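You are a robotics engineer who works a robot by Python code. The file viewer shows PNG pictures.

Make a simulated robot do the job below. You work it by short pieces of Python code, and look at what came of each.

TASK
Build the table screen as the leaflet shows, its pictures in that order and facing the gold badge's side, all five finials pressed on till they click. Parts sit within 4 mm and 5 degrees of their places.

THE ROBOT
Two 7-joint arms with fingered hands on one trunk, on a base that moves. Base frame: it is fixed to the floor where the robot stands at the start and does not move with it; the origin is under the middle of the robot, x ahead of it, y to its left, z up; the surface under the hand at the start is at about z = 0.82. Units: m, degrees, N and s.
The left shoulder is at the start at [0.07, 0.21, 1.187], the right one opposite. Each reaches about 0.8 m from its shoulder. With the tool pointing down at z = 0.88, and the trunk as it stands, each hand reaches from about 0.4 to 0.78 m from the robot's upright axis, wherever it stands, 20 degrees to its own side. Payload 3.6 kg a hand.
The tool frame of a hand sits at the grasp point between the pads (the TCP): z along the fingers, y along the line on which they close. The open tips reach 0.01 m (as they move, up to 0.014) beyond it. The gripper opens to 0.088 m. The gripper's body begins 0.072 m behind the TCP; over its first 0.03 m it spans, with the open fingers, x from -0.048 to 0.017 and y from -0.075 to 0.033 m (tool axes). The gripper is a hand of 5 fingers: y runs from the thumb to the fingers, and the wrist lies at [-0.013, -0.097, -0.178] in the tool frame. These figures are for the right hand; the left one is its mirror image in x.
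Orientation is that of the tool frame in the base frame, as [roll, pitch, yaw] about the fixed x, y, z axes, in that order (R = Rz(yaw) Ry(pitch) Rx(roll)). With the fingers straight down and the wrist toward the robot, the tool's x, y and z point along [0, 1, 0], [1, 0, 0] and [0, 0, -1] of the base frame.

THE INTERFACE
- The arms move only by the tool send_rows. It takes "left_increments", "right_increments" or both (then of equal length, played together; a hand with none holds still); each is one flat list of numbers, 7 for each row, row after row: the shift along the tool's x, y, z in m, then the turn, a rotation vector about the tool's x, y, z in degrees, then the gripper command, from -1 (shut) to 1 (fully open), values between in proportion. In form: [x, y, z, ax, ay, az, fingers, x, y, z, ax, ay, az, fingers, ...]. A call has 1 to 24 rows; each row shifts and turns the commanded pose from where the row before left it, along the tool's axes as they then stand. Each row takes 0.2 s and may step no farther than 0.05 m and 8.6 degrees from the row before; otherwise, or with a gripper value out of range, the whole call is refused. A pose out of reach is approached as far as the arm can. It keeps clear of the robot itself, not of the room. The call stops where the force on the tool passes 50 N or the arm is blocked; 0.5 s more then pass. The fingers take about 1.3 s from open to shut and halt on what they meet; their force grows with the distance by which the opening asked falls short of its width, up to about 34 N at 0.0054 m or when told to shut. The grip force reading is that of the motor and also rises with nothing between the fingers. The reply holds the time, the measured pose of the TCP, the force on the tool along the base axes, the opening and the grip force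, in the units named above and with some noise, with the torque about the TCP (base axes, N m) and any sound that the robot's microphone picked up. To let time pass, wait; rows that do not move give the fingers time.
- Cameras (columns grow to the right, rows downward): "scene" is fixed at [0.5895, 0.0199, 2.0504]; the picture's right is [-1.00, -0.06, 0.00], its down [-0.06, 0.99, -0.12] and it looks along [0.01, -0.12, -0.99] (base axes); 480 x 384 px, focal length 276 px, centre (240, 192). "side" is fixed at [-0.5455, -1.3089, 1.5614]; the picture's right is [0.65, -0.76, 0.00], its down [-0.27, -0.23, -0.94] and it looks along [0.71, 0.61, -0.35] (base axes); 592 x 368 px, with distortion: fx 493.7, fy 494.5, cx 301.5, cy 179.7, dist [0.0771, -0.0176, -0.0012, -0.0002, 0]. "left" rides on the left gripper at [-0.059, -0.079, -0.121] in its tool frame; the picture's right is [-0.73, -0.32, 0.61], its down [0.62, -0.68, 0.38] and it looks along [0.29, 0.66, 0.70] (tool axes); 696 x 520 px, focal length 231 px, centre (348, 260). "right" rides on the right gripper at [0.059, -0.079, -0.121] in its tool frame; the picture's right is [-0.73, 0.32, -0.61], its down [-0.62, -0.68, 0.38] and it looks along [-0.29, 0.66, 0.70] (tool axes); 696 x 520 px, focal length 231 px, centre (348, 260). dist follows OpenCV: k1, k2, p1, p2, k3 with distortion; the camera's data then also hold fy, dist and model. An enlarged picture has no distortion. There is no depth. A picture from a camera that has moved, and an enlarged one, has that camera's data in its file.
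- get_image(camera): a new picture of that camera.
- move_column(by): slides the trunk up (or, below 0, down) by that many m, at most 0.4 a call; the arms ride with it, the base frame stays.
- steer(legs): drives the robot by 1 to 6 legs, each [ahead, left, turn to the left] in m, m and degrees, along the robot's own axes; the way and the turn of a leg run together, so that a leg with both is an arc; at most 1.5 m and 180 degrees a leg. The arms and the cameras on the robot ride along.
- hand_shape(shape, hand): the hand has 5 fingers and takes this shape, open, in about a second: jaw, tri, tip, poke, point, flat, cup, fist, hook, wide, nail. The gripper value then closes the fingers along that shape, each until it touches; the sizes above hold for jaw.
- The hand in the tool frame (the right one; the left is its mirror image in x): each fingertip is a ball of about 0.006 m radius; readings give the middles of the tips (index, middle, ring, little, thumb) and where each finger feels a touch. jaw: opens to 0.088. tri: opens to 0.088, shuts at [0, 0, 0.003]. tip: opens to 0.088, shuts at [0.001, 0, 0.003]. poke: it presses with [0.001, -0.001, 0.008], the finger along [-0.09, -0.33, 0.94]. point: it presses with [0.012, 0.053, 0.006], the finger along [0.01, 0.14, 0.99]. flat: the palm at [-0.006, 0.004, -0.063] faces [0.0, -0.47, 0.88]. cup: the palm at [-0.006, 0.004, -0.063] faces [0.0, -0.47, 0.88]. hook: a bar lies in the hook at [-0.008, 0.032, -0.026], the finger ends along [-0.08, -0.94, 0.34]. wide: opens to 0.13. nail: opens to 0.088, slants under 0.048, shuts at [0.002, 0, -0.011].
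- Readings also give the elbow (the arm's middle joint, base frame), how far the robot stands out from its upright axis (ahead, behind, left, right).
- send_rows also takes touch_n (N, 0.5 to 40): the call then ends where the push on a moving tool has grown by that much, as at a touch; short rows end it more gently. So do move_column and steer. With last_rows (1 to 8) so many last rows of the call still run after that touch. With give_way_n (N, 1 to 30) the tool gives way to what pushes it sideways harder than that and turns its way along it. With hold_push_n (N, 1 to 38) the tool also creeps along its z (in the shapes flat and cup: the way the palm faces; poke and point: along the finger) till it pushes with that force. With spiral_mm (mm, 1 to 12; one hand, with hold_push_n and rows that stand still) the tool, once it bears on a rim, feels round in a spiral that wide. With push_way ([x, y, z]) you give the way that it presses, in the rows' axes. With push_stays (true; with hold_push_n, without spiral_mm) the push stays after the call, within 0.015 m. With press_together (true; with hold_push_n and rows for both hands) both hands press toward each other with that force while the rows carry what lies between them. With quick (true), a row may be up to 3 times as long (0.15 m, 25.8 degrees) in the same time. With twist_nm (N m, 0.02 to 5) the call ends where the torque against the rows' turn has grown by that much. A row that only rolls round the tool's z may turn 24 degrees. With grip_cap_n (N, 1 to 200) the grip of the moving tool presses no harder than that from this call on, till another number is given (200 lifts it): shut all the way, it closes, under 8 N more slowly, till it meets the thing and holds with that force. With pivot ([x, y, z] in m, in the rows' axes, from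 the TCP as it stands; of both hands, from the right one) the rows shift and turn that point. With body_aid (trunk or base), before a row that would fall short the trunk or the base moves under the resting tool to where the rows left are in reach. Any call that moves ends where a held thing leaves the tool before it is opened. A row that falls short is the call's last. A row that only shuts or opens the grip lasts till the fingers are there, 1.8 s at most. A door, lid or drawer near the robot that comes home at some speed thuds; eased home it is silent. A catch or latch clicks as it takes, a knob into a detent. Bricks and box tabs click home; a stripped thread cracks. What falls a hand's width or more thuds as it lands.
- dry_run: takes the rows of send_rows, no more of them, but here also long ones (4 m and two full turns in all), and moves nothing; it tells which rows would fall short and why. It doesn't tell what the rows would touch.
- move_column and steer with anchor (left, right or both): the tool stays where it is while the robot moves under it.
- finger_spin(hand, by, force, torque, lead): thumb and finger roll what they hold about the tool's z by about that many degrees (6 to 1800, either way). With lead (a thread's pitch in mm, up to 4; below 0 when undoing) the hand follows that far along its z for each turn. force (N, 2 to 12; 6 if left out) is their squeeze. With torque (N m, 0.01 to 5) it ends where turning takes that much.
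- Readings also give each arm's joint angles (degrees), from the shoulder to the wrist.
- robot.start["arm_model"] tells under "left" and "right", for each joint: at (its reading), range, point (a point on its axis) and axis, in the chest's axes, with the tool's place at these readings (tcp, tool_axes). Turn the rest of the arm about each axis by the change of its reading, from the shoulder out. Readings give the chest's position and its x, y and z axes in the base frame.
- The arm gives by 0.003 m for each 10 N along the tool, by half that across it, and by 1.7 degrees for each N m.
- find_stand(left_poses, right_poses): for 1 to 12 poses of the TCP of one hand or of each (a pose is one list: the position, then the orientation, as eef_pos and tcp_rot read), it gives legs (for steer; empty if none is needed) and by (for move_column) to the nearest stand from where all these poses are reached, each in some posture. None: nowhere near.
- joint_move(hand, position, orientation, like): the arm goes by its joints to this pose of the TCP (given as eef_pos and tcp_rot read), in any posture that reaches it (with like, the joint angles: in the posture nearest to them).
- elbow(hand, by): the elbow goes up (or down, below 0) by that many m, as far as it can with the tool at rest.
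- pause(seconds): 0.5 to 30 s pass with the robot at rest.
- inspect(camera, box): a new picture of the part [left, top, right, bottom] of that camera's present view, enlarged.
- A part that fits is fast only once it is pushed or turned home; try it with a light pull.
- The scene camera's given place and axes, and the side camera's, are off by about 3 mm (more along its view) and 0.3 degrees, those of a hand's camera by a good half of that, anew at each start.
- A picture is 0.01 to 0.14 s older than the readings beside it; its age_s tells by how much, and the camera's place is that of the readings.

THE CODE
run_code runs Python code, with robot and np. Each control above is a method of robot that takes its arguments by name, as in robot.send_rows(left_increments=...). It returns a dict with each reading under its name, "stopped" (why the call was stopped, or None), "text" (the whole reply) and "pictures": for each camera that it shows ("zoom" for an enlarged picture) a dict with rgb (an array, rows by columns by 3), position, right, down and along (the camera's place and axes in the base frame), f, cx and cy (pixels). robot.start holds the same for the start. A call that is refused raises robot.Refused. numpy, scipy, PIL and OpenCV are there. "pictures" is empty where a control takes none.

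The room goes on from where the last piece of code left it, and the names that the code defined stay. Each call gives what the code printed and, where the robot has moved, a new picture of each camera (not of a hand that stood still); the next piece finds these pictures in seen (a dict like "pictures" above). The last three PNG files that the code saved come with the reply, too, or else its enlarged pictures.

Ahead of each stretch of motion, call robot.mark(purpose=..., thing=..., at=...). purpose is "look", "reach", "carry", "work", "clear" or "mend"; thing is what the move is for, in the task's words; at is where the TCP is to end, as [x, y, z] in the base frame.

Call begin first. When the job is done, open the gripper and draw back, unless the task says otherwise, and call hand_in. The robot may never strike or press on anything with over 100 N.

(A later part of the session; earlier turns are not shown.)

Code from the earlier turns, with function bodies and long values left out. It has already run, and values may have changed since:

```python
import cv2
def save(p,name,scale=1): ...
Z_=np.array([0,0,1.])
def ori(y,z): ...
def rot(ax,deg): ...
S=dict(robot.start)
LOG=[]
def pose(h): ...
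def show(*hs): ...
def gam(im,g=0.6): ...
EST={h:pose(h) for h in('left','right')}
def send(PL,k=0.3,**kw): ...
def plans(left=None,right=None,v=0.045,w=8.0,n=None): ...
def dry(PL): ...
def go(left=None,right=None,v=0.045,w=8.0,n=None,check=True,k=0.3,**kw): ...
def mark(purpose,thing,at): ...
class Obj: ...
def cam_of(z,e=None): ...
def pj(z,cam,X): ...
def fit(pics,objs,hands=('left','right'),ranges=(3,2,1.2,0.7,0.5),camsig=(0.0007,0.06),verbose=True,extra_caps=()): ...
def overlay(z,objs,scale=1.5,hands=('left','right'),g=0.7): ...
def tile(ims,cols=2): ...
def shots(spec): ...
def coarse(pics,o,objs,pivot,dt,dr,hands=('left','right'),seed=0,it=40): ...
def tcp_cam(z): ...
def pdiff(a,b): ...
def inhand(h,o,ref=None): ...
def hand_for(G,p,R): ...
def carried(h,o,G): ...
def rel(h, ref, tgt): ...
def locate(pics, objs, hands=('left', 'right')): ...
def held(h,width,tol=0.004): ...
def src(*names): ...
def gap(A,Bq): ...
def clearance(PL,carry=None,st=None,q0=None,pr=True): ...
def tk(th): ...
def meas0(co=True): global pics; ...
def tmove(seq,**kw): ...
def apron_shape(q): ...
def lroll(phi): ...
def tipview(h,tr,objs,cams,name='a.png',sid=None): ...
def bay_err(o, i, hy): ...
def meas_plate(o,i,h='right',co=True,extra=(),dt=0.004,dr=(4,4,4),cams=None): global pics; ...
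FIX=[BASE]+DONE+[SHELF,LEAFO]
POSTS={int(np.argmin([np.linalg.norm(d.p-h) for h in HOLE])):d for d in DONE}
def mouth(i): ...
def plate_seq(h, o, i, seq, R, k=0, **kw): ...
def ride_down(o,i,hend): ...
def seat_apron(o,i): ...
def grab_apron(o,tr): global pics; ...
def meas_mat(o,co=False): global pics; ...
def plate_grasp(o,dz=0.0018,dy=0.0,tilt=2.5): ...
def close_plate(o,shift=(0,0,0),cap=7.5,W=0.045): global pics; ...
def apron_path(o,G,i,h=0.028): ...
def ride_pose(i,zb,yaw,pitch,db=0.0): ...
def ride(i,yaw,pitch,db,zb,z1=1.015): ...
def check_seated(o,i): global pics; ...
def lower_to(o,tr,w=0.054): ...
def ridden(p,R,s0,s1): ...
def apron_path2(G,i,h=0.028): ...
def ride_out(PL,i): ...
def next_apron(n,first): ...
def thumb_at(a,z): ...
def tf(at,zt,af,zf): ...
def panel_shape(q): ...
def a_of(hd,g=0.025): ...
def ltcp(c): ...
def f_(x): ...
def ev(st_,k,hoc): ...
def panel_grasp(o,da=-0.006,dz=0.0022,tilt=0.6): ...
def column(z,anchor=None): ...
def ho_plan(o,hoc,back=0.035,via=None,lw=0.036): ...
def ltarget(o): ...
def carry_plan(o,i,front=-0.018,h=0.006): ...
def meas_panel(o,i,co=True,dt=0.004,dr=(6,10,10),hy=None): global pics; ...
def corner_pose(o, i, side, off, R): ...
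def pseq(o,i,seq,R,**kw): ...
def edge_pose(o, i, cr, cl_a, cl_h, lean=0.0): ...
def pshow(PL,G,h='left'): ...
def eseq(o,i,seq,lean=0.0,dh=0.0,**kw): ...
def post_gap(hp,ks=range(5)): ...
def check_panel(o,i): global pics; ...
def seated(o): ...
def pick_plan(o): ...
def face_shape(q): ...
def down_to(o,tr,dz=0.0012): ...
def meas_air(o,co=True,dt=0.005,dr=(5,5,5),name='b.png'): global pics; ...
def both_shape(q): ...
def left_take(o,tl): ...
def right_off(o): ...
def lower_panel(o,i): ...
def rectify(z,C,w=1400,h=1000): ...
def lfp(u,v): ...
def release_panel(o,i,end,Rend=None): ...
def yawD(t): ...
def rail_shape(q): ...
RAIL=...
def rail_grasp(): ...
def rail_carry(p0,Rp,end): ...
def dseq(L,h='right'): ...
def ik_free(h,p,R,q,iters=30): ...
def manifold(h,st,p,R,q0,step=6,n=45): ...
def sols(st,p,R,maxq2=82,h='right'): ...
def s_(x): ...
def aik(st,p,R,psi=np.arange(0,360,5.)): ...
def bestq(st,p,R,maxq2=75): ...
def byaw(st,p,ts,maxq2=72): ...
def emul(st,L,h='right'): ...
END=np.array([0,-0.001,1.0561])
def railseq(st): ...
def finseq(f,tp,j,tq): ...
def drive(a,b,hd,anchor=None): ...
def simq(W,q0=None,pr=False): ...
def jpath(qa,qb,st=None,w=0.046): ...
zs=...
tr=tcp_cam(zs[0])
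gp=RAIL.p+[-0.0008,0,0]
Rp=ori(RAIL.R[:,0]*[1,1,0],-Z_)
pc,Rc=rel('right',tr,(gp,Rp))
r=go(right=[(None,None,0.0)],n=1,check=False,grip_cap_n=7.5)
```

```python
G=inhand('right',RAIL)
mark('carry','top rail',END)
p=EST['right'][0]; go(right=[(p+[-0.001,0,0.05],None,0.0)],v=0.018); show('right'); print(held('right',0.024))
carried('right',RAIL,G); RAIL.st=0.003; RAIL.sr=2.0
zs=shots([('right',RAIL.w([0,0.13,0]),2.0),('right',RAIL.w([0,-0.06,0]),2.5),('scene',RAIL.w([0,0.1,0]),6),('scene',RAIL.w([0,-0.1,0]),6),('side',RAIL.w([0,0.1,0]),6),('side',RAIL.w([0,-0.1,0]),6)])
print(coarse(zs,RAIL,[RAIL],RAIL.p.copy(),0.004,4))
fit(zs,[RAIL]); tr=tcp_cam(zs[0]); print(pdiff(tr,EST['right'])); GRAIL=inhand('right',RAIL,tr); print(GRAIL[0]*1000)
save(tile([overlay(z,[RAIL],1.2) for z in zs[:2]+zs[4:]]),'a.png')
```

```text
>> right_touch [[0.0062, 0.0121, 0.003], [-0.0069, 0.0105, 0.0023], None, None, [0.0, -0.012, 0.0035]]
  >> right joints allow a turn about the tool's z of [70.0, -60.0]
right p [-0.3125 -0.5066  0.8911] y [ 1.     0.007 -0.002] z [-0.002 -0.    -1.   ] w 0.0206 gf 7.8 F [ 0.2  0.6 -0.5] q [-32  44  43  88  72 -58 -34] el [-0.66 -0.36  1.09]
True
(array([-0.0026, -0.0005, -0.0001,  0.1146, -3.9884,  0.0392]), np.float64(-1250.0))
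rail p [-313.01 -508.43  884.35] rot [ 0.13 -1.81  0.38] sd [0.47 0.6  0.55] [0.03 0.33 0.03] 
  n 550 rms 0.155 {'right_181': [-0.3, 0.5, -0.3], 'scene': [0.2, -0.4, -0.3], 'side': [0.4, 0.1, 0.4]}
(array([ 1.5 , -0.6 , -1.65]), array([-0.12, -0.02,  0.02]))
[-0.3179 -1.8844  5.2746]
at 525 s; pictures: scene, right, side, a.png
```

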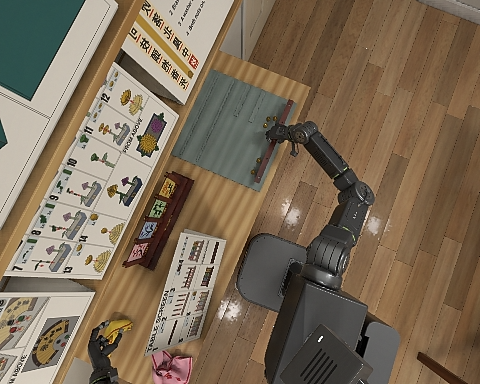

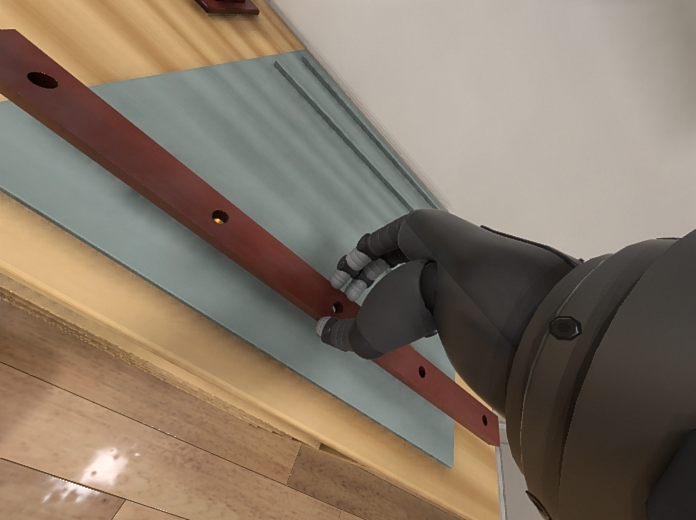

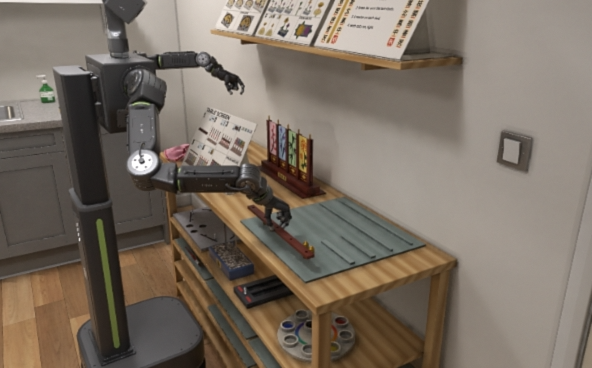

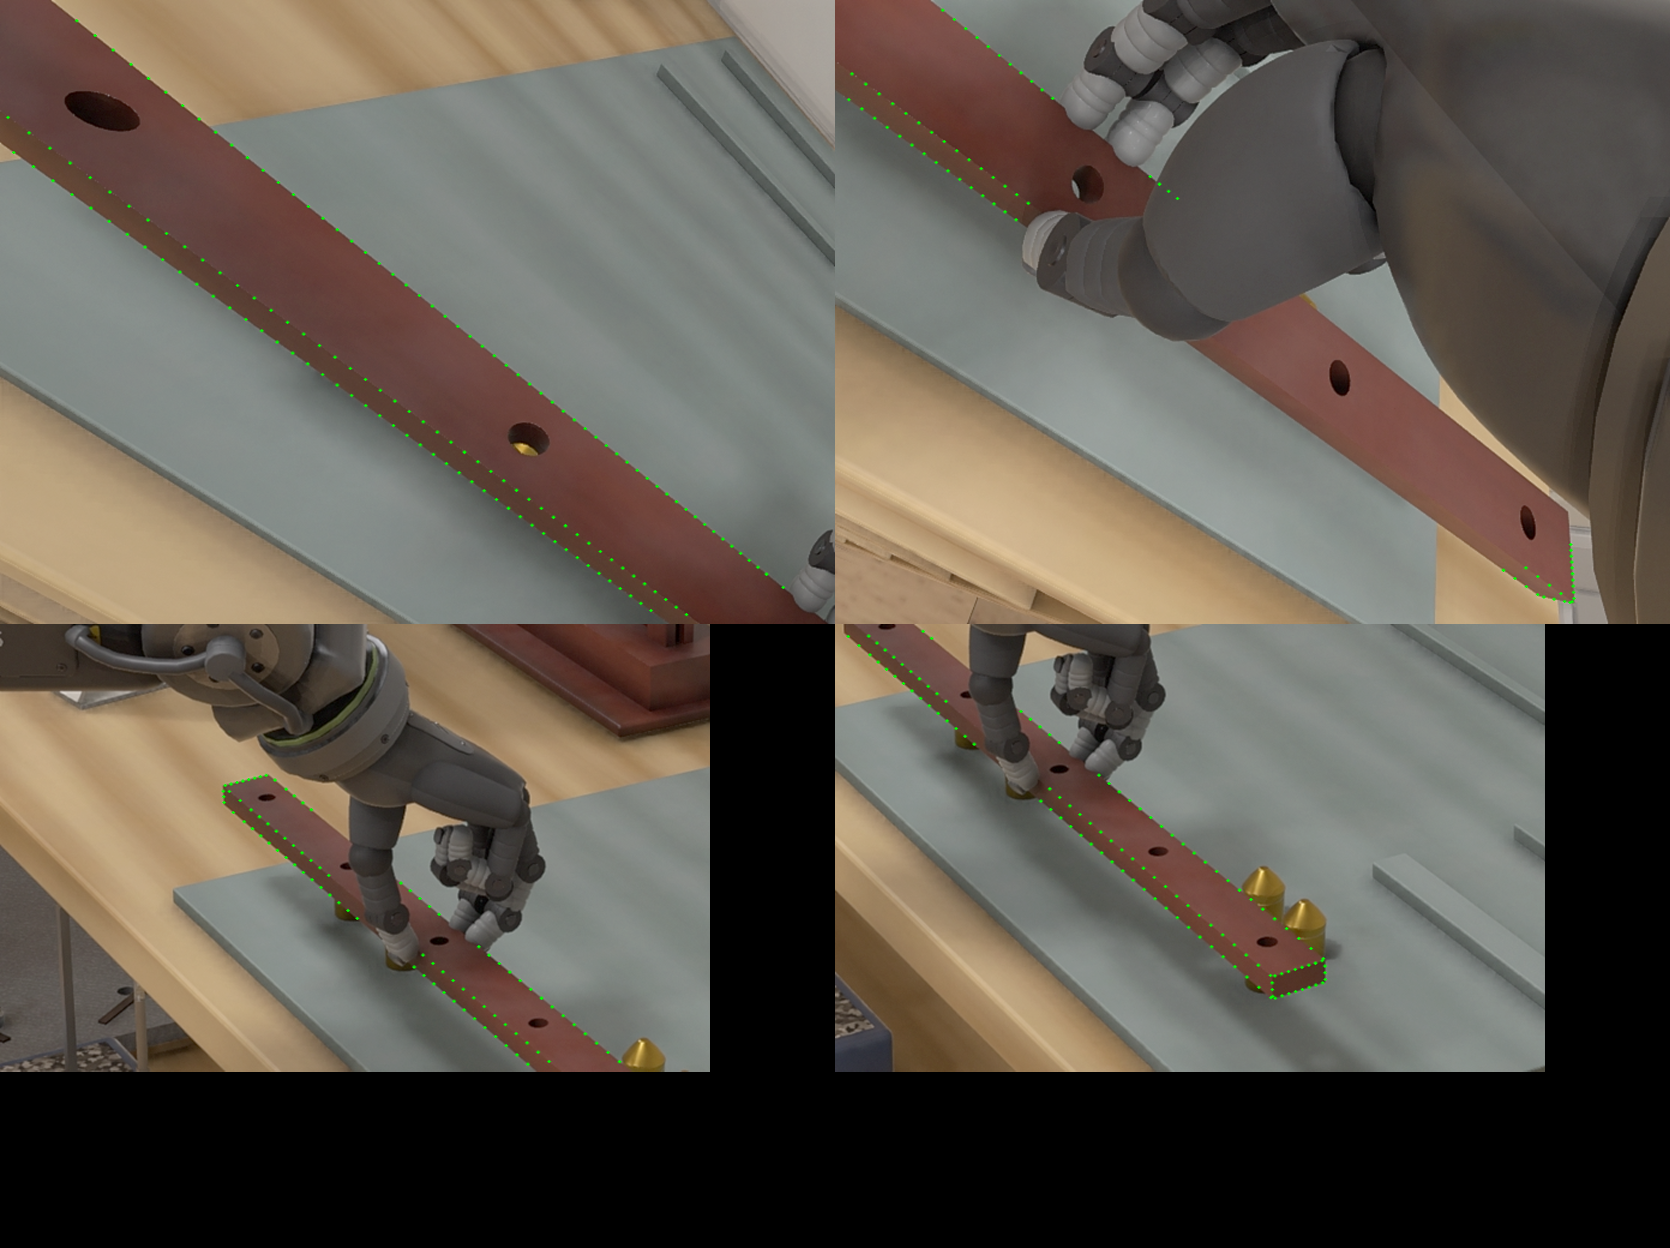

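```python
print([o.name for o in FIX])
zs=shots([('left',[0,0.12,1.0],3.5),('left',[0,-0.09,1.0],5),('left',[0,0.0,0.87],2.5),('scene',[0,0.09,1.0],6),('scene',[0,-0.09,1.0],6),('side',[0,0.0,1.0],6),('side',[0,0.0,0.9],6)])
locate(zs,FIX)
P0={i:(POSTS[i].p.copy(),POSTS[i].R.copy()) for i in POSTS}
for i in POSTS: POSTS[i].st=0.0002; POSTS[i].sr=np.array([0.4,0.4,0.5])
fit(zs,FIX,ranges=(2,1.2,0.7,0.5))
for i in range(5): print(i,(POSTS[i].w([0,0,0.205])*1000).round(1),((P0[i][0]+P0[i][1]@[0,0,0.205])*1000).round(1)); POSTS[i].st=None
save(tile([overlay(z,FIX,1.2) for z in (zs[0],zs[1],zs[3],zs[5])]),'a.png')
```

```text
['base', 'post5', 'post4', 'post3', 'post2', 'post5', 'shelf', 'leaf', 'NR', 'FR', 'FL', 'NL', 'blue', 'yellow', 'green', 'pink']
post5 p [ -1.81 175.83 857.08] rot [-0.09  0.02  0.49] sd [0.09 0.11 0.11] [0.05 0.04 0.27] 
post4 p [ -1.92  87.59 857.13] rot [-0.11  0.07 -0.13] sd [0.09 0.13 0.11] [0.05 0.04 0.28] 
post3 p [ -1.82  -0.51 857.1 ] rot [-0.13  0.12  0.23] sd [0.08 0.12 0.1 ] [0.05 0.03 0.22] 
post2 p [ -1.53 -88.28 857.12] rot [-0.04  0.09  0.28] sd [0.07 0.12 0.09] [0.05 0.03 0.19] 
post5 p [  -1.42 -176.29  857.13] rot [-0.04  0.03  0.91] sd [0.07 0.12 0.1 ] [0.05 0.03 0.17] 
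  n 5729 rms 0.37 {'left_182': [-0.7, 0.2, 0.3], 'scene': [-0.1, 0.2, -0.1], 'side': [0.2, -0.2, -0.0]}
0 [  -1.3 -176.1 1062.1] [  -1.2 -176.1 1062.1]
1 [  -1.2  -88.1 1062.1] [  -1.2  -88.3 1062.1]
2 [  -1.4   -0.1 1062.1] [  -1.5   -1.1 1062.1]
3 [  -1.6   88.  1062.1] [  -1.6   88.1 1062.2]
4 [  -1.7  176.2 1062.1] [  -1.8  175.9 1062.2]
at 525 s; pictures: a.png
```

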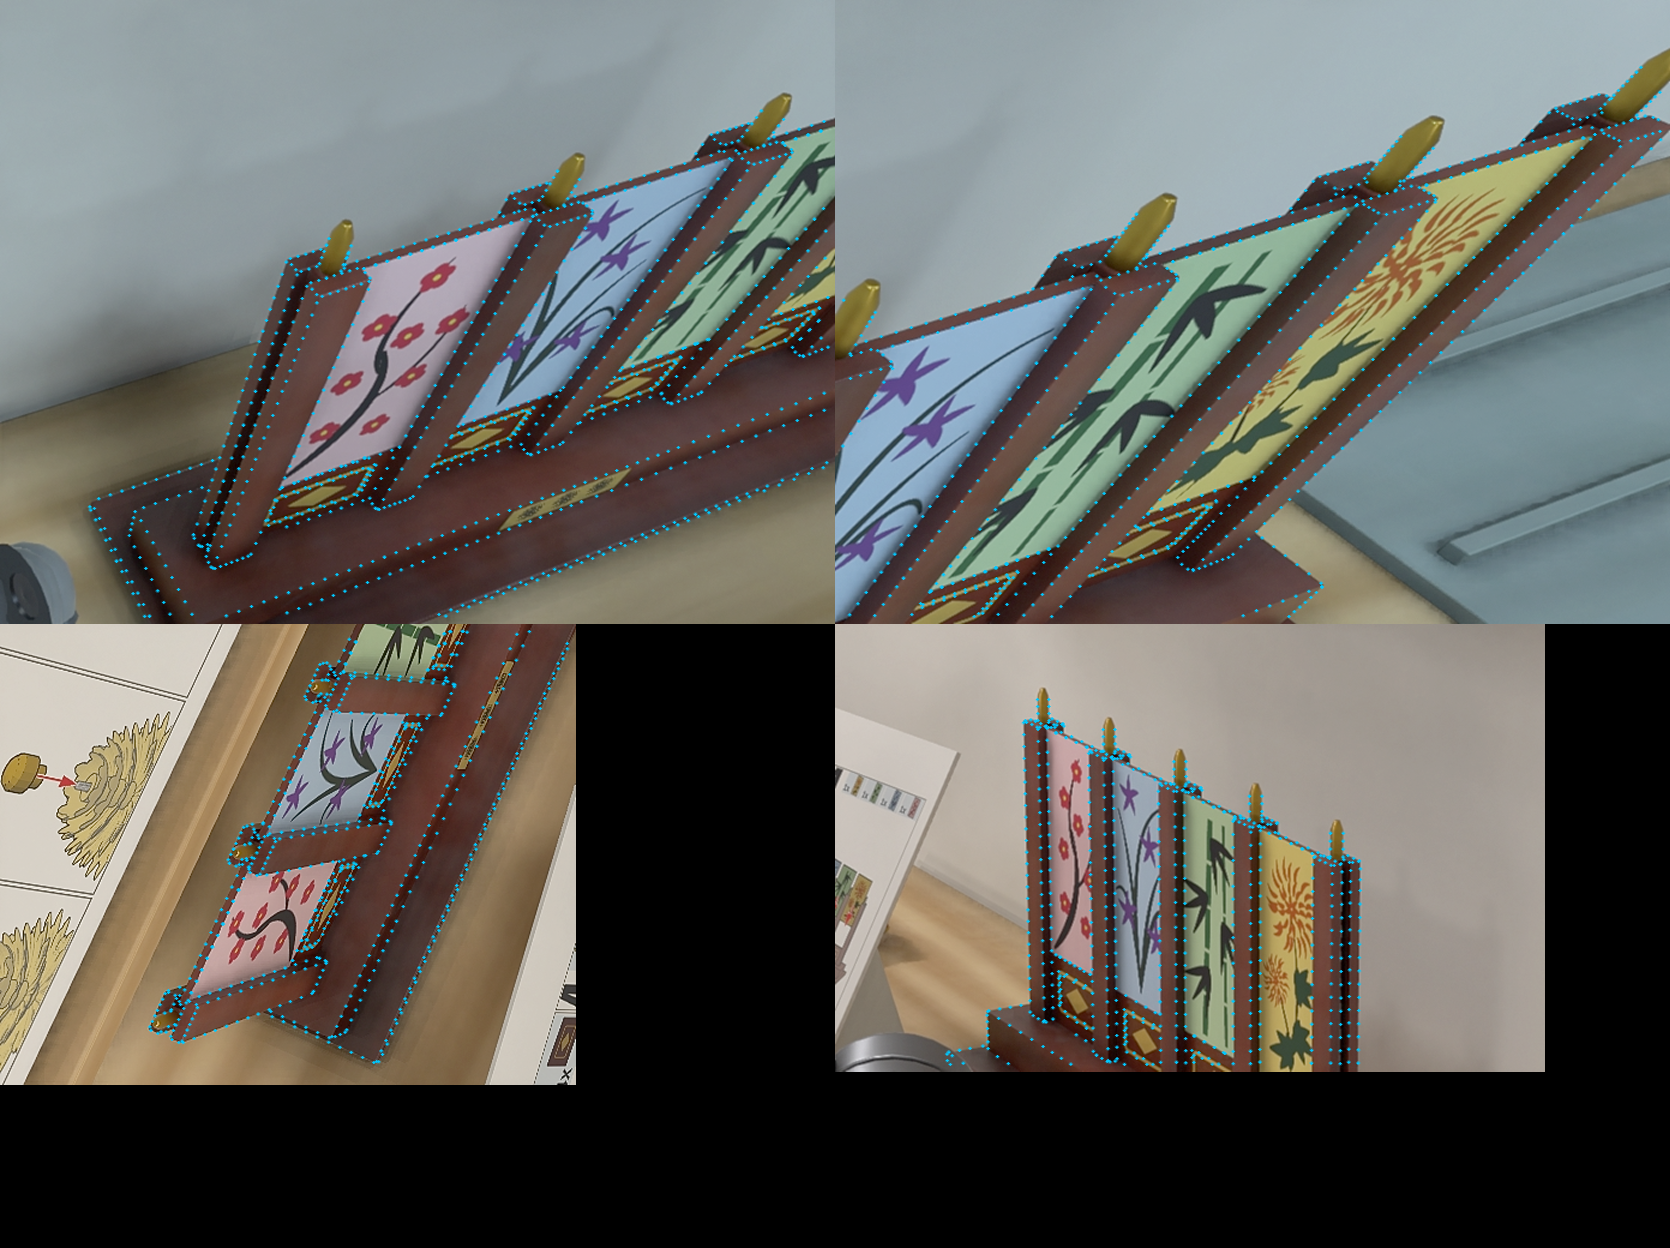

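```python
RT_=np.array([-0.00145,0.0,1.0515]); RR_=rot(Z_,0.07)
G=inhand('right',RAIL); ph,Rh=hand_for(G,RT_+[0,0,0.038],RR_)
W=[([-0.2,-0.48,0.99],None),([-0.065,-0.40,1.095],Rh),([-0.008,-0.2,1.118],Rh),(ph+[0,-0.03,0.02],Rh),(ph,Rh)]
PL=plans(right=W,v=0.036); t=dry(PL); print(t); res,_=clearance(PL,carry=('right',RAIL,G))
assert t.startswith('every') and res['o-post'][0]>0.01 and res['o-leaf'][0]>0.04 and res['Rshelf'][0]>0.02 and res['Rleaf'][0]>0.03
mark('carry','top rail',RT_+[0,0,0.005]); send(PL); show('right'); print(held('right',0.024)); carried('right',RAIL,G)
```

```text
every row is in reach
n 23 {'Ljm': (31, 22), 'Rjm': (15, 10), 'Rpost': (17, 22), 'Rshelf': (28, 16), 'o-post': (19, 22)} {'right': [97, 27, -101, 78, 67, -64, 62]}
STOPPED: stopped in row 7 (right hand): the held thing left the tool; the commanded pose is now the measured one
  >> right joints allow a turn about the tool's z of [70.0, -50.0]
  >> heard thud
  >> stopped in row 7 (right hand) the held thing left the tool; the commanded pose is now the measured one
right p [-0.2143 -0.4829  0.9783] y [ 1.     0.009 -0.003] z [-0.003 -0.    -1.   ] w 0.0081 gf 0.0 F [-0.8  0.2 -0.7] q [-18  58  32  90  68 -64 -16] el [-0.59 -0.4   1.13]
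False
at 527 s; pictures: scene, right, side
```

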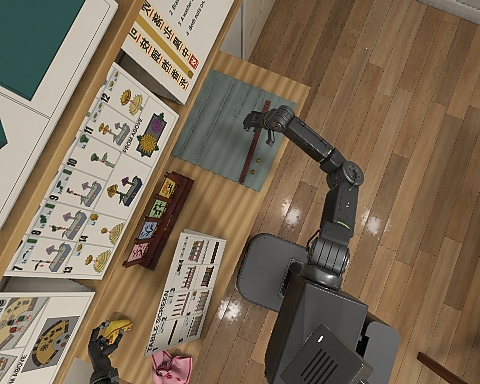

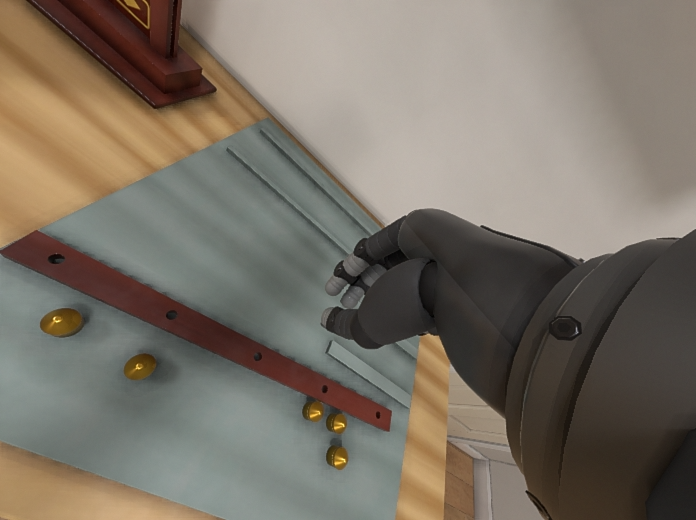

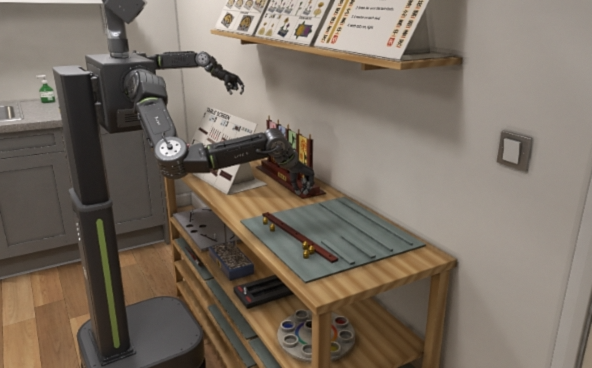

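```python
zs=shots([('right',[-0.23,-0.36,0.834],2.2),('right',[-0.23,-0.58,0.834],3),('side',[-0.24,-0.40,0.834],6),('side',[-0.24,-0.58,0.834],6),('scene',[-0.24,-0.40,0.834],6),('scene',[-0.24,-0.58,0.834],6)])
save(tile([cv2.resize(gam(z['rgb'],0.7),None,fx=1.25,fy=1.25,interpolation=cv2.INTER_CUBIC) for z in zs[:4]]),'a.png')
save(tile([cv2.resize(gam(z['rgb'],0.7),None,fx=1.7,fy=1.7,interpolation=cv2.INTER_CUBIC) for z in zs[4:]]),'b.png')
print(LOG[-1]['text'])
```

```text
clock: 526.9
left_eef_pos: [0.9543, 0.36, 1.1497]
left_tcp_rot: [180.0, 37.9, 70.3]
left_wrist_force: [0.1, 0.3, -0.3]
left_torque: [-0.01, -0.04, 0.01]
left_gripper_width: 0.0351
left_finger_force: 0.1
left_shape: tri
left_fingertips: [[-0.0084, 0.0242, 0.0034], [0.0068, 0.0245, 0.0028], [0.0209, -0.0067, -0.0468], [0.0295, -0.0072, -0.0517], [0.0007, -0.0246, 0.0023]]
left_joint angles: [85.6, 64.8, -83.2, 95.8, 101.3, -43.2, 35.7]
left_elbow: [0.6868, 0.7041, 1.269]
right_eef_pos: [0.5609, -0.3628, 0.9783]
right_tcp_rot: [-179.8, 0.0, 70.8]
right_wrist_force: [-0.7, 0.5, -0.7]
right_torque: [-0.01, -0.03, -0.02]
right_gripper_width: 0.0081
right_finger_force: 0.0
right_shape: tri
right_fingertips: [[0.0085, 0.0095, 0.0034], [-0.0078, 0.0097, 0.0032], [-0.0208, -0.006, -0.0475], [-0.0311, -0.0064, -0.0524], [0.0002, -0.0097, 0.0021]]
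right_joint angles: [-17.7, 57.6, 32.0, 89.6, 68.4, -63.9, -16.2]
right_elbow: [0.2404, -0.1567, 1.1267]
right joints allow a turn about the tool's z of: [70.0, -50.0]
trunk travel left (down, up): [-0.812, 0.128]
robot x, y, heading: [0.3316, 0.3143, -16.7]
stands out: [0.638, 0.267, 0.541, 0.635]
chest position: [0.3321, 0.3105, 1.276]
chest axes: [[0.9575, -0.2883, -0.0011], [0.2883, 0.9575, 0.0008], [0.0008, -0.0011, 1.0]]
heard: thud
stopped in row 7 (right hand): the held thing left the tool; the commanded pose is now the measured one
at 527 s; pictures: a.png, b.png
```

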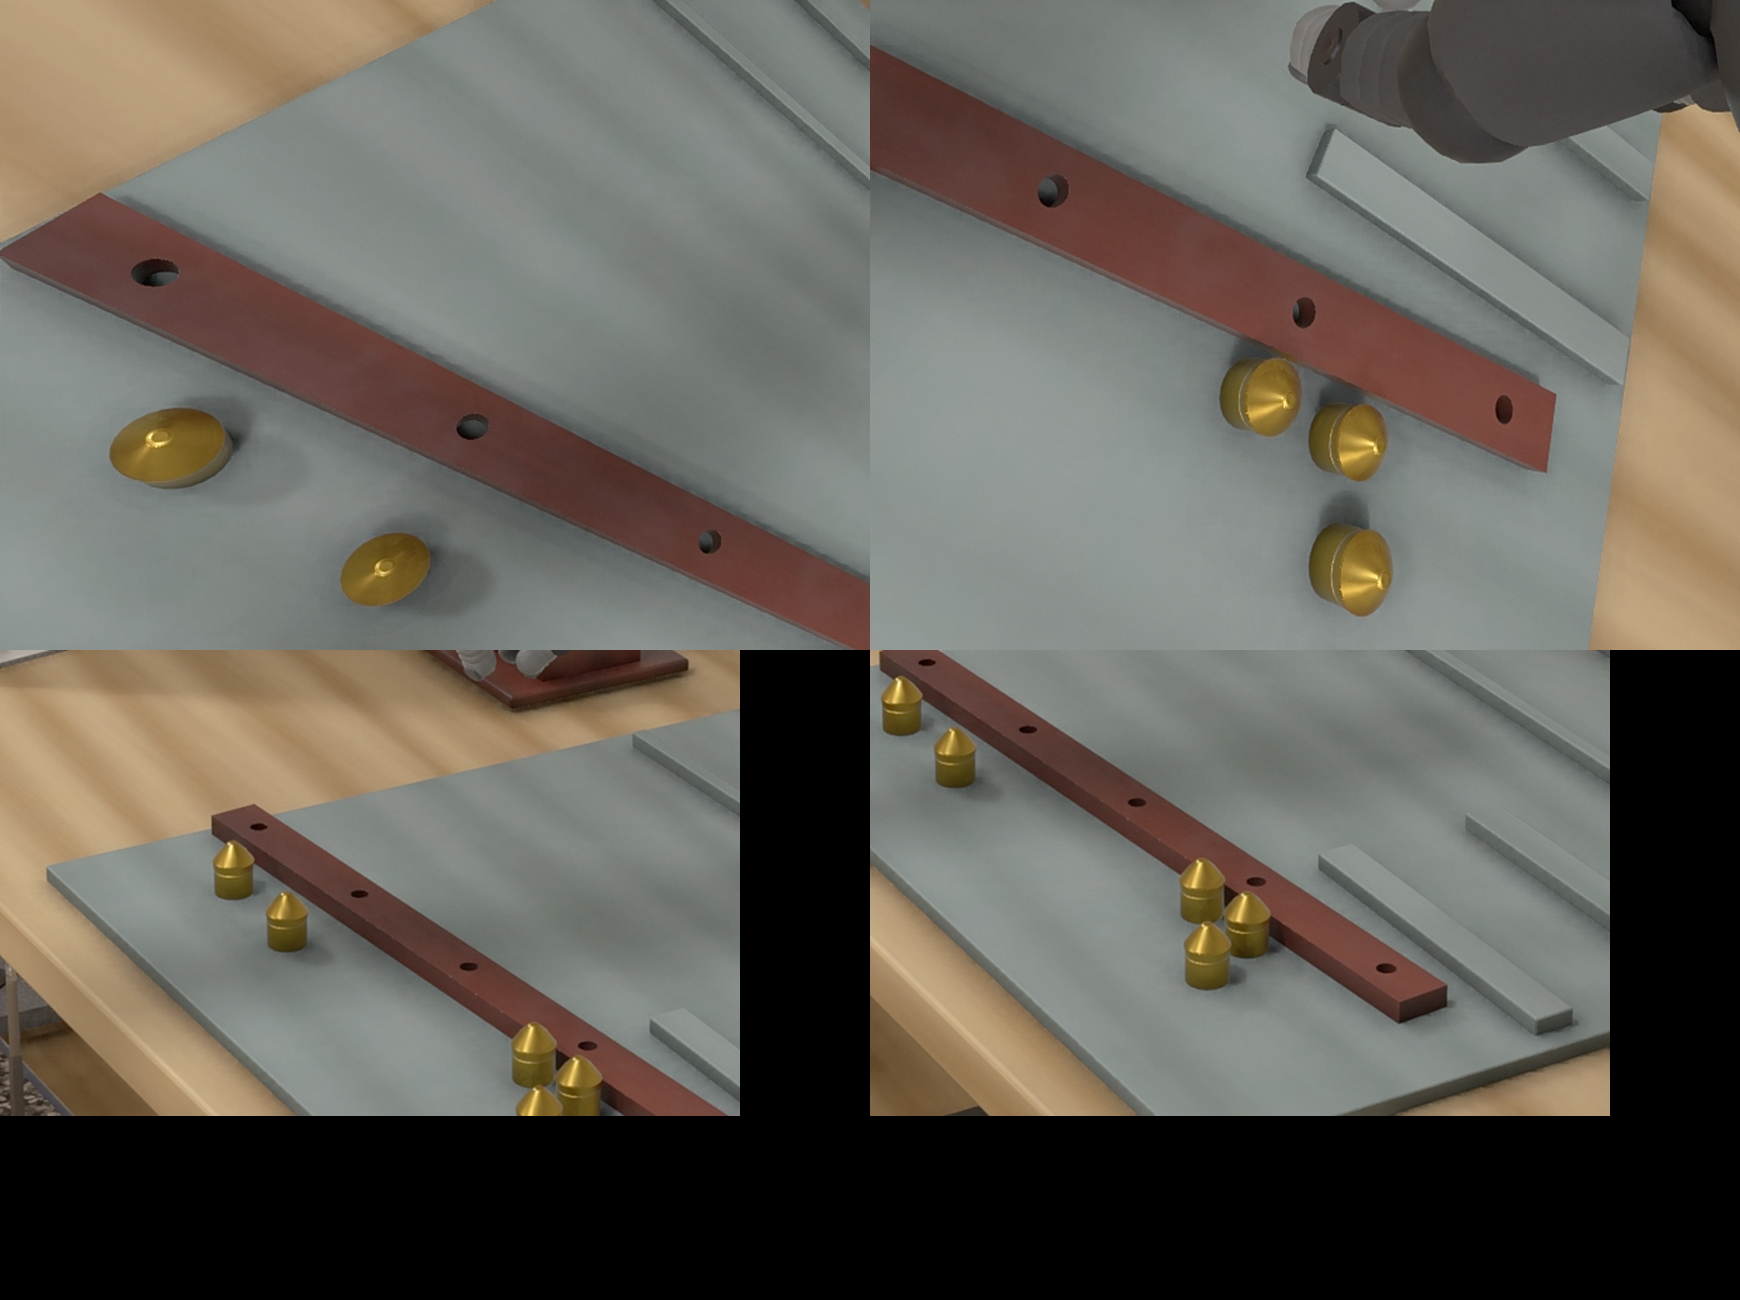

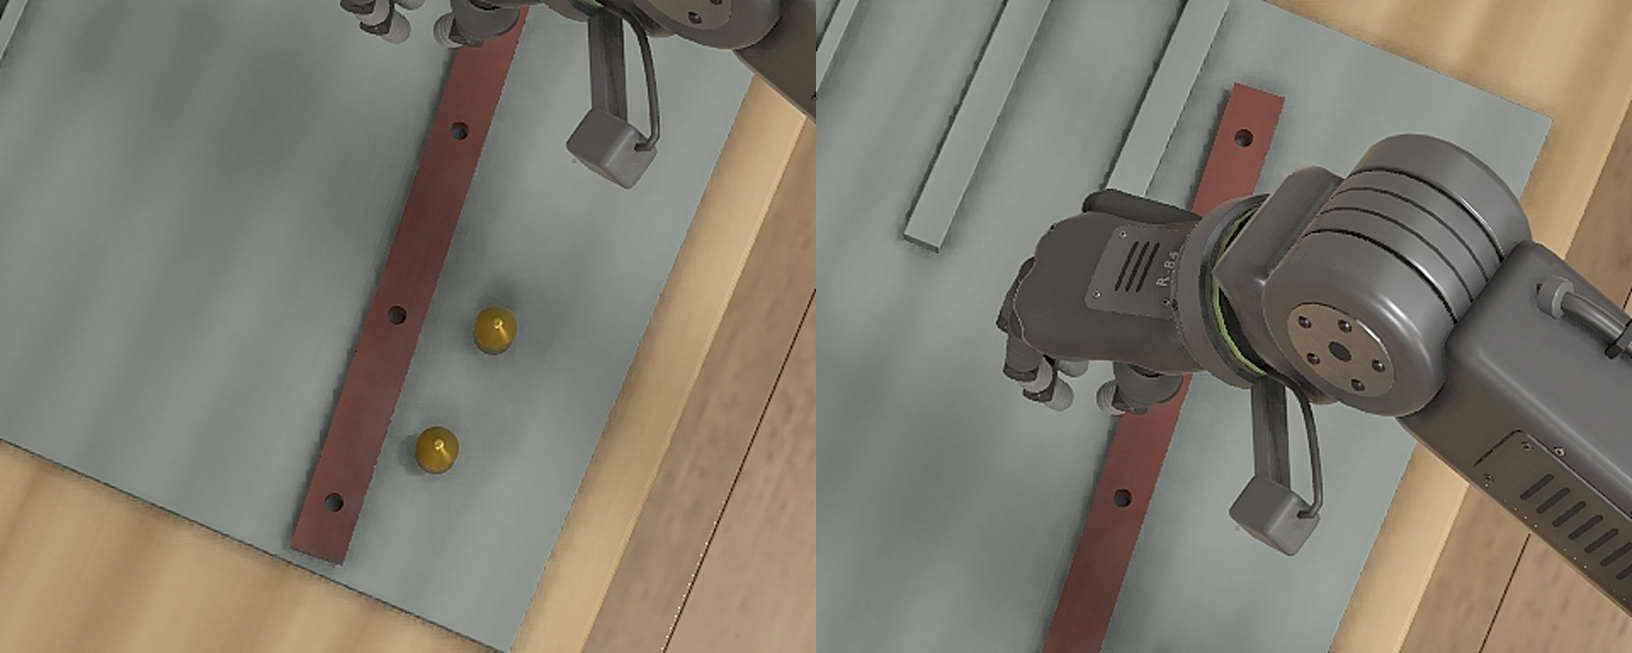

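```python
def hit(z,uv,zz):
    o,A=cam_of(z); d=np.array([(uv[0]-z['cx'])/z['f'],(uv[1]-z['cy'])/z['f'],1])@A; return o+d*(zz-o[2])/d[2]
h4=hit(zs[4],(333/1.7,502/1.7),0.839); h0=hit(zs[5],((1243-816)/1.7,138/1.7),0.839); print(h4,h0,np.linalg.norm(h4-h0))
d=h4-h0; RAIL.p=(h4+h0)/2-[0,0,0.005]; RAIL.R=rot(Z_,np.degrees(np.arctan2(-d[0],d[1]))); RAIL.st=np.array([0.003,0.003,0.001]); RAIL.sr=np.array([0.2,0.3,1.0])
fit(zs,[RAIL]); tr=tcp_cam(zs[0]); print(pdiff(tr,EST['right']))
save(tile([overlay(z,[RAIL],1.2) for z in zs[:4]]),'a.png')
```

```text
[-0.248  -0.3126  0.839 ] [-0.2181 -0.6636  0.839 ] 0.3522917831661342
rail p [-233.87 -488.12  833.94] rot [0.02 0.17 4.92] sd [0.49 0.52 0.5 ] [0.04 0.19 0.03] 
  n 759 rms 0.188 {'right_183': [0.4, -0.4, 0.2], 'scene': [-0.4, -0.2, -0.2], 'side': [-0.0, 0.4, 0.0]}
(array([ 1.35,  0.38, -1.49]), array([-0.14,  0.09, -0.02]))
at 527 s; pictures: a.png
```

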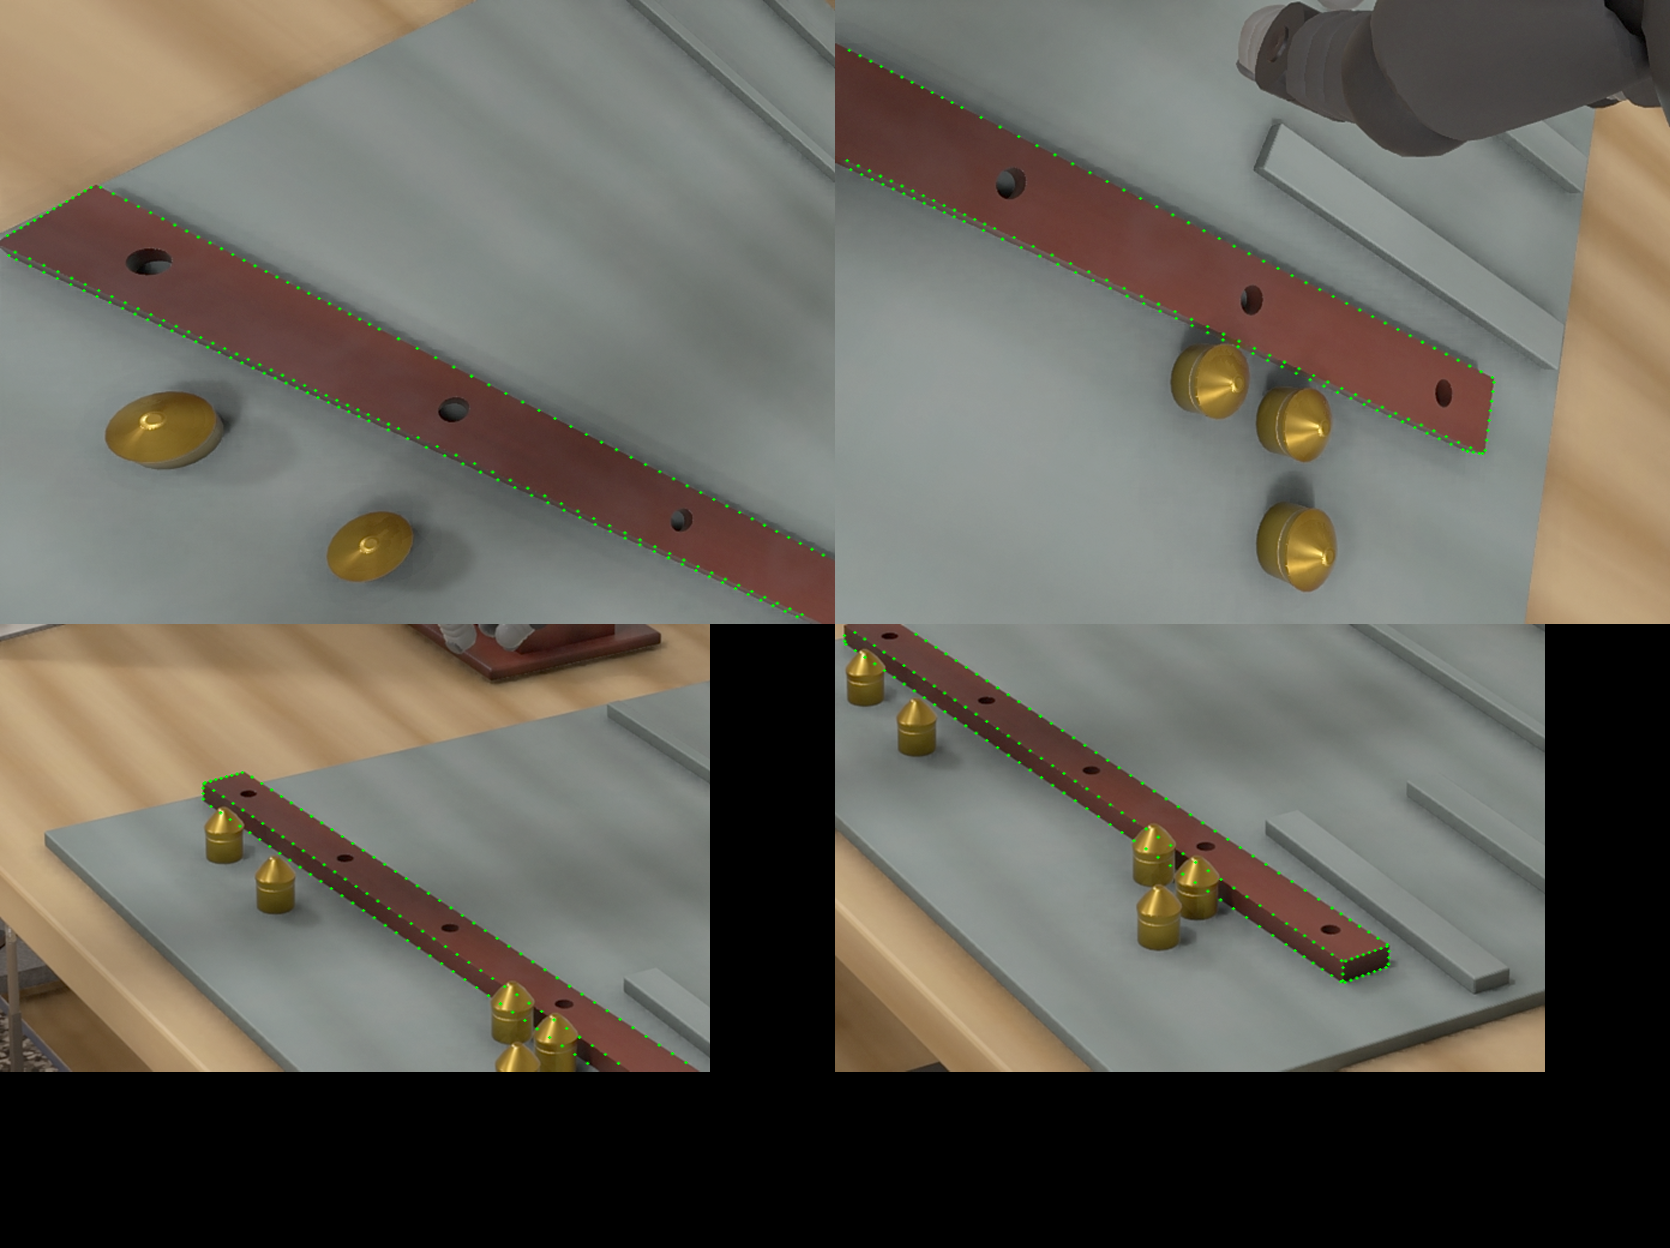

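```python
ya=RAIL.R[:,0]*[1,1,0]; Rp2=rot(np.cross(Z_,ya),-2)@ori(ya,-Z_)
gp2=RAIL.p+0.0015*ya; gp2[2]=0.838
mark('mend','top rail',gp2)
go(right=[(gp2+[0,0,0.05],Rp2,0.036),(gp2+[0,0,0.016],Rp2,0.036)],v=0.03); show('right')
zs=shots([('right',RAIL.p,4),('side',RAIL.p,6)]); print(S['right_fingertips'])
ims=[]
for z in zs:
    im=cv2.resize(gam(z['rgb'],0.6),None,fx=1.3,fy=1.3,interpolation=cv2.INTER_CUBIC); X=EST['right'][0]+np.array(S['right_fingertips'])[[0,1,4]]@EST['right'][1].T; uv,d=pj(z,cam_of(z),X)
    for u,dd in zip(uv,d): cv2.circle(im,tuple(int(round(t*8)) for t in u*1.3-0.5),int(8*0.006*z['f']*1.3/dd),(0,255,0),1,cv2.LINE_AA,3)
    ims.append(im)
save(tile(ims),'a.png')
```

```text
>> right joints allow a turn about the tool's z of [90.0, -50.0]
right p [-0.2313 -0.4873  0.8519] y [0.996 0.089 0.031] z [ 0.032 -0.001 -1.   ] w 0.0347 gf 0.0 F [-0.2 -0.2  0.1] q [-14  48  24  74  73 -51 -40] el [-0.58 -0.37  1.08]
[[0.0078, 0.0238, 0.0028], [-0.0067, 0.0246, 0.0034], [-0.0208, -0.006, -0.0475], [-0.0311, -0.0064, -0.0524], [-0.0004, -0.0249, 0.0031]]
at 529 s; pictures: scene, right, side, a.png
```

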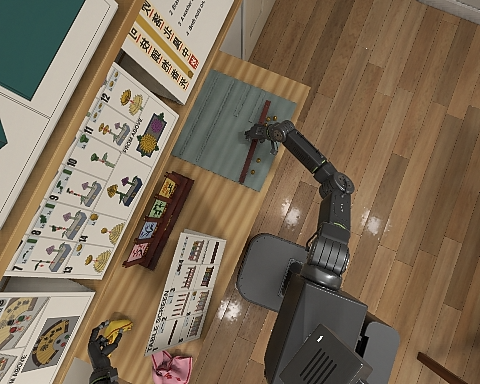

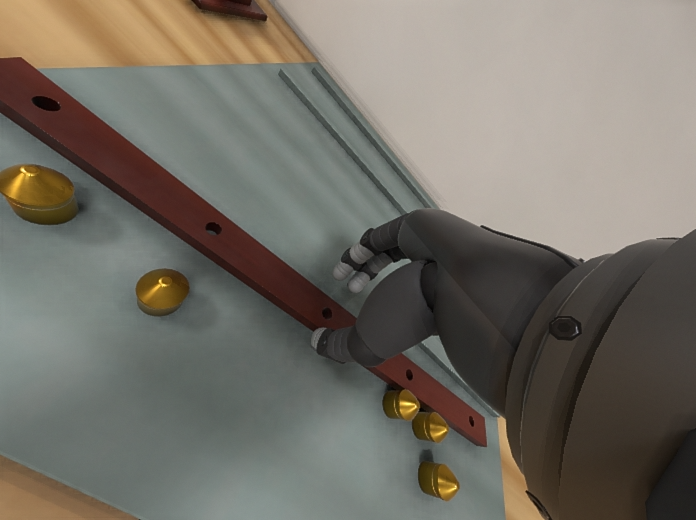

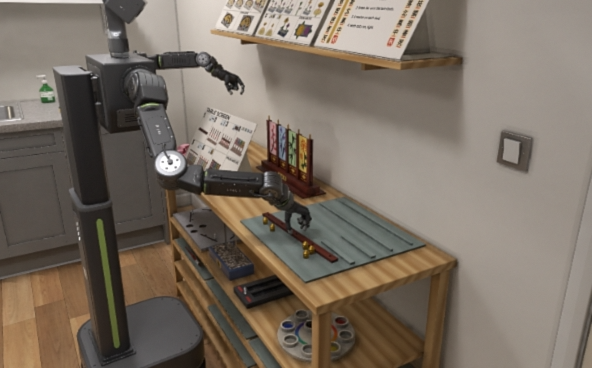

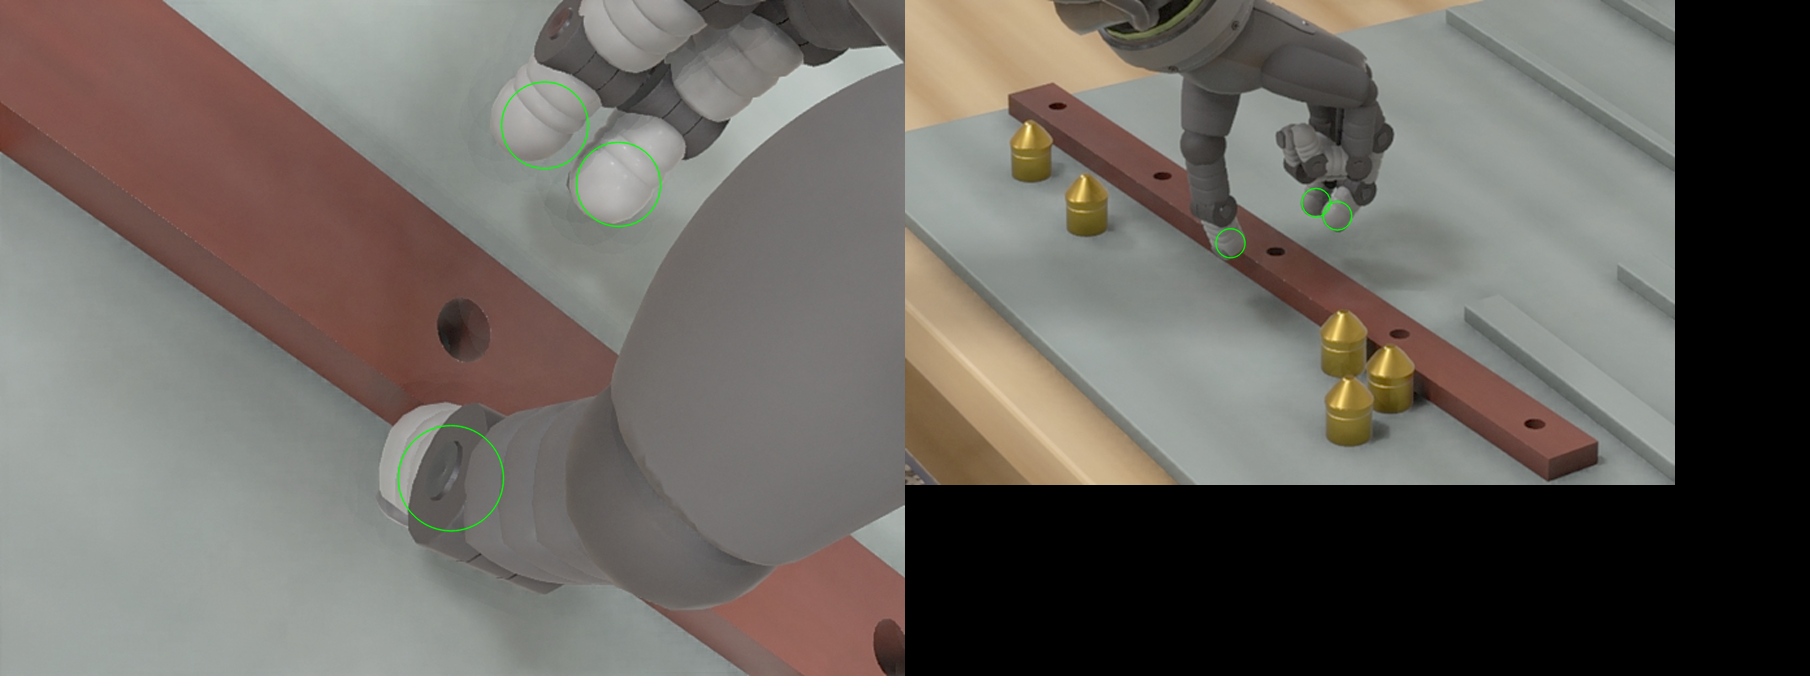

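```python
p,R=EST['right']; tg=gp2.copy(); tg[2]=0.8345
r=go(right=[(tg,Rp2,0.036)],v=0.003,touch_n=2.0); show('right'); print(S['right_fingertips'],r.get('right_touch'))
```

```text
STOPPED: stopped in row 8 (right hand): the force on the tool changed by as much as was asked; the commanded pose now lies on the row's line, as far along as the tool got
  >> right joints allow a turn about the tool's z of [170.0, -50.0]
  >> stopped in row 8 (right hand) the force on the tool changed by as much as was asked; the commanded pose now lies on the row's line, as far along as the tool got
right p [-0.232  -0.488   0.8384] y [0.996 0.089 0.031] z [ 0.032 -0.001 -1.   ] w 0.0353 gf 0.1 F [ 0.6 -0.1  0.2] q [-12  47  23  72  73 -50 -42] el [-0.58 -0.36  1.07]
[[0.0078, 0.0238, 0.0028], [-0.0067, 0.0246, 0.0034], [-0.0208, -0.006, -0.0475], [-0.0311, -0.0064, -0.0524], [-0.0004, -0.0249, 0.0031]] None
at 531 s; pictures: scene, right, side
```

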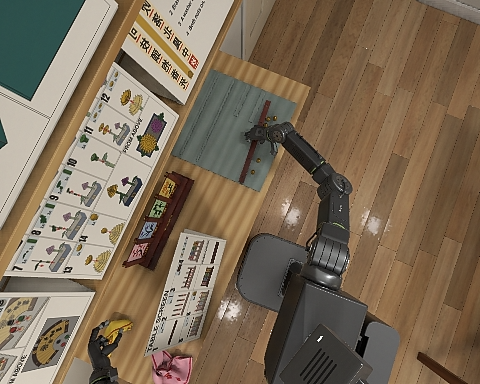

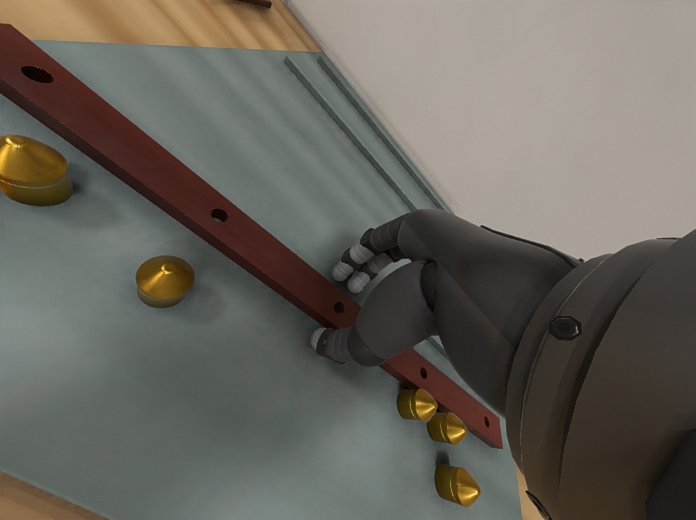

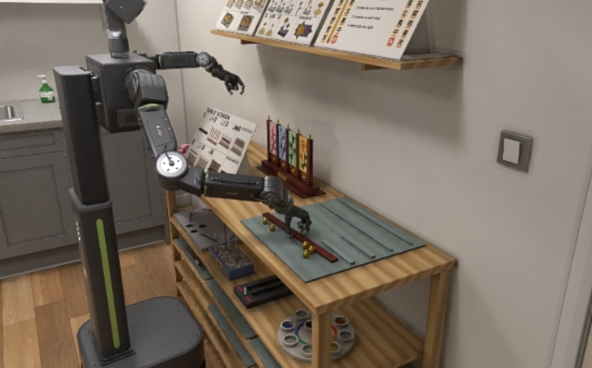

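```python
p,R=EST['right']
send({'right':[(p-[0,0,0.0008],R,0.033),(p-[0,0,0.0008],R,0.0)]},k=0,grip_cap_n=10)
r=send({'right':[(EST['right'][0],R,0.0)]*2},k=0); show('right'); print(S['right_fingertips'],r.get('right_touch'))
zs=shots([('right',RAIL.p,4),('side',RAIL.p,6)])
save(tile([cv2.resize(gam(z['rgb'],0.6),None,fx=1.3,fy=1.3,interpolation=cv2.INTER_CUBIC) for z in zs]),'a.png')
```

```text
>> right_touch [[0.007, 0.0113, 0.0028], [-0.0069, 0.0108, 0.0036], None, None, [-0.0002, -0.013, 0.0012]]
  >> right joints allow a turn about the tool's z of [170.0, -50.0]
  >> left_mean force [0.09, 0.42, -0.05]
  >> right_mean force [0.02, -0.12, 0.39]
  >> right_touch [[0.0068, 0.0108, 0.0032], [-0.0073, 0.0106, 0.0034], None, None, [-0.0001, -0.0127, 0.0026]]
  >> right joints allow a turn about the tool's z of [170.0, -50.0]
right p [-0.2321 -0.4883  0.8379] y [0.996 0.089 0.031] z [ 0.032 -0.001 -1.   ] w 0.0202 gf 10.0 F [ 0.4 -0.3  0.2] q [-12  47  23  72  73 -50 -42] el [-0.58 -0.36  1.07]
[[0.0074, 0.0146, 0.003], [-0.0076, 0.015, 0.0034], [-0.0217, -0.0058, -0.0543], [-0.0297, -0.0059, -0.0582], [0.0003, -0.017, 0.0024]] [[0.0068, 0.0108, 0.0032], [-0.0073, 0.0106, 0.0034], None, None, [-0.0001, -0.0127, 0.0026]]
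at 533 s; pictures: scene, right, side, a.png
```

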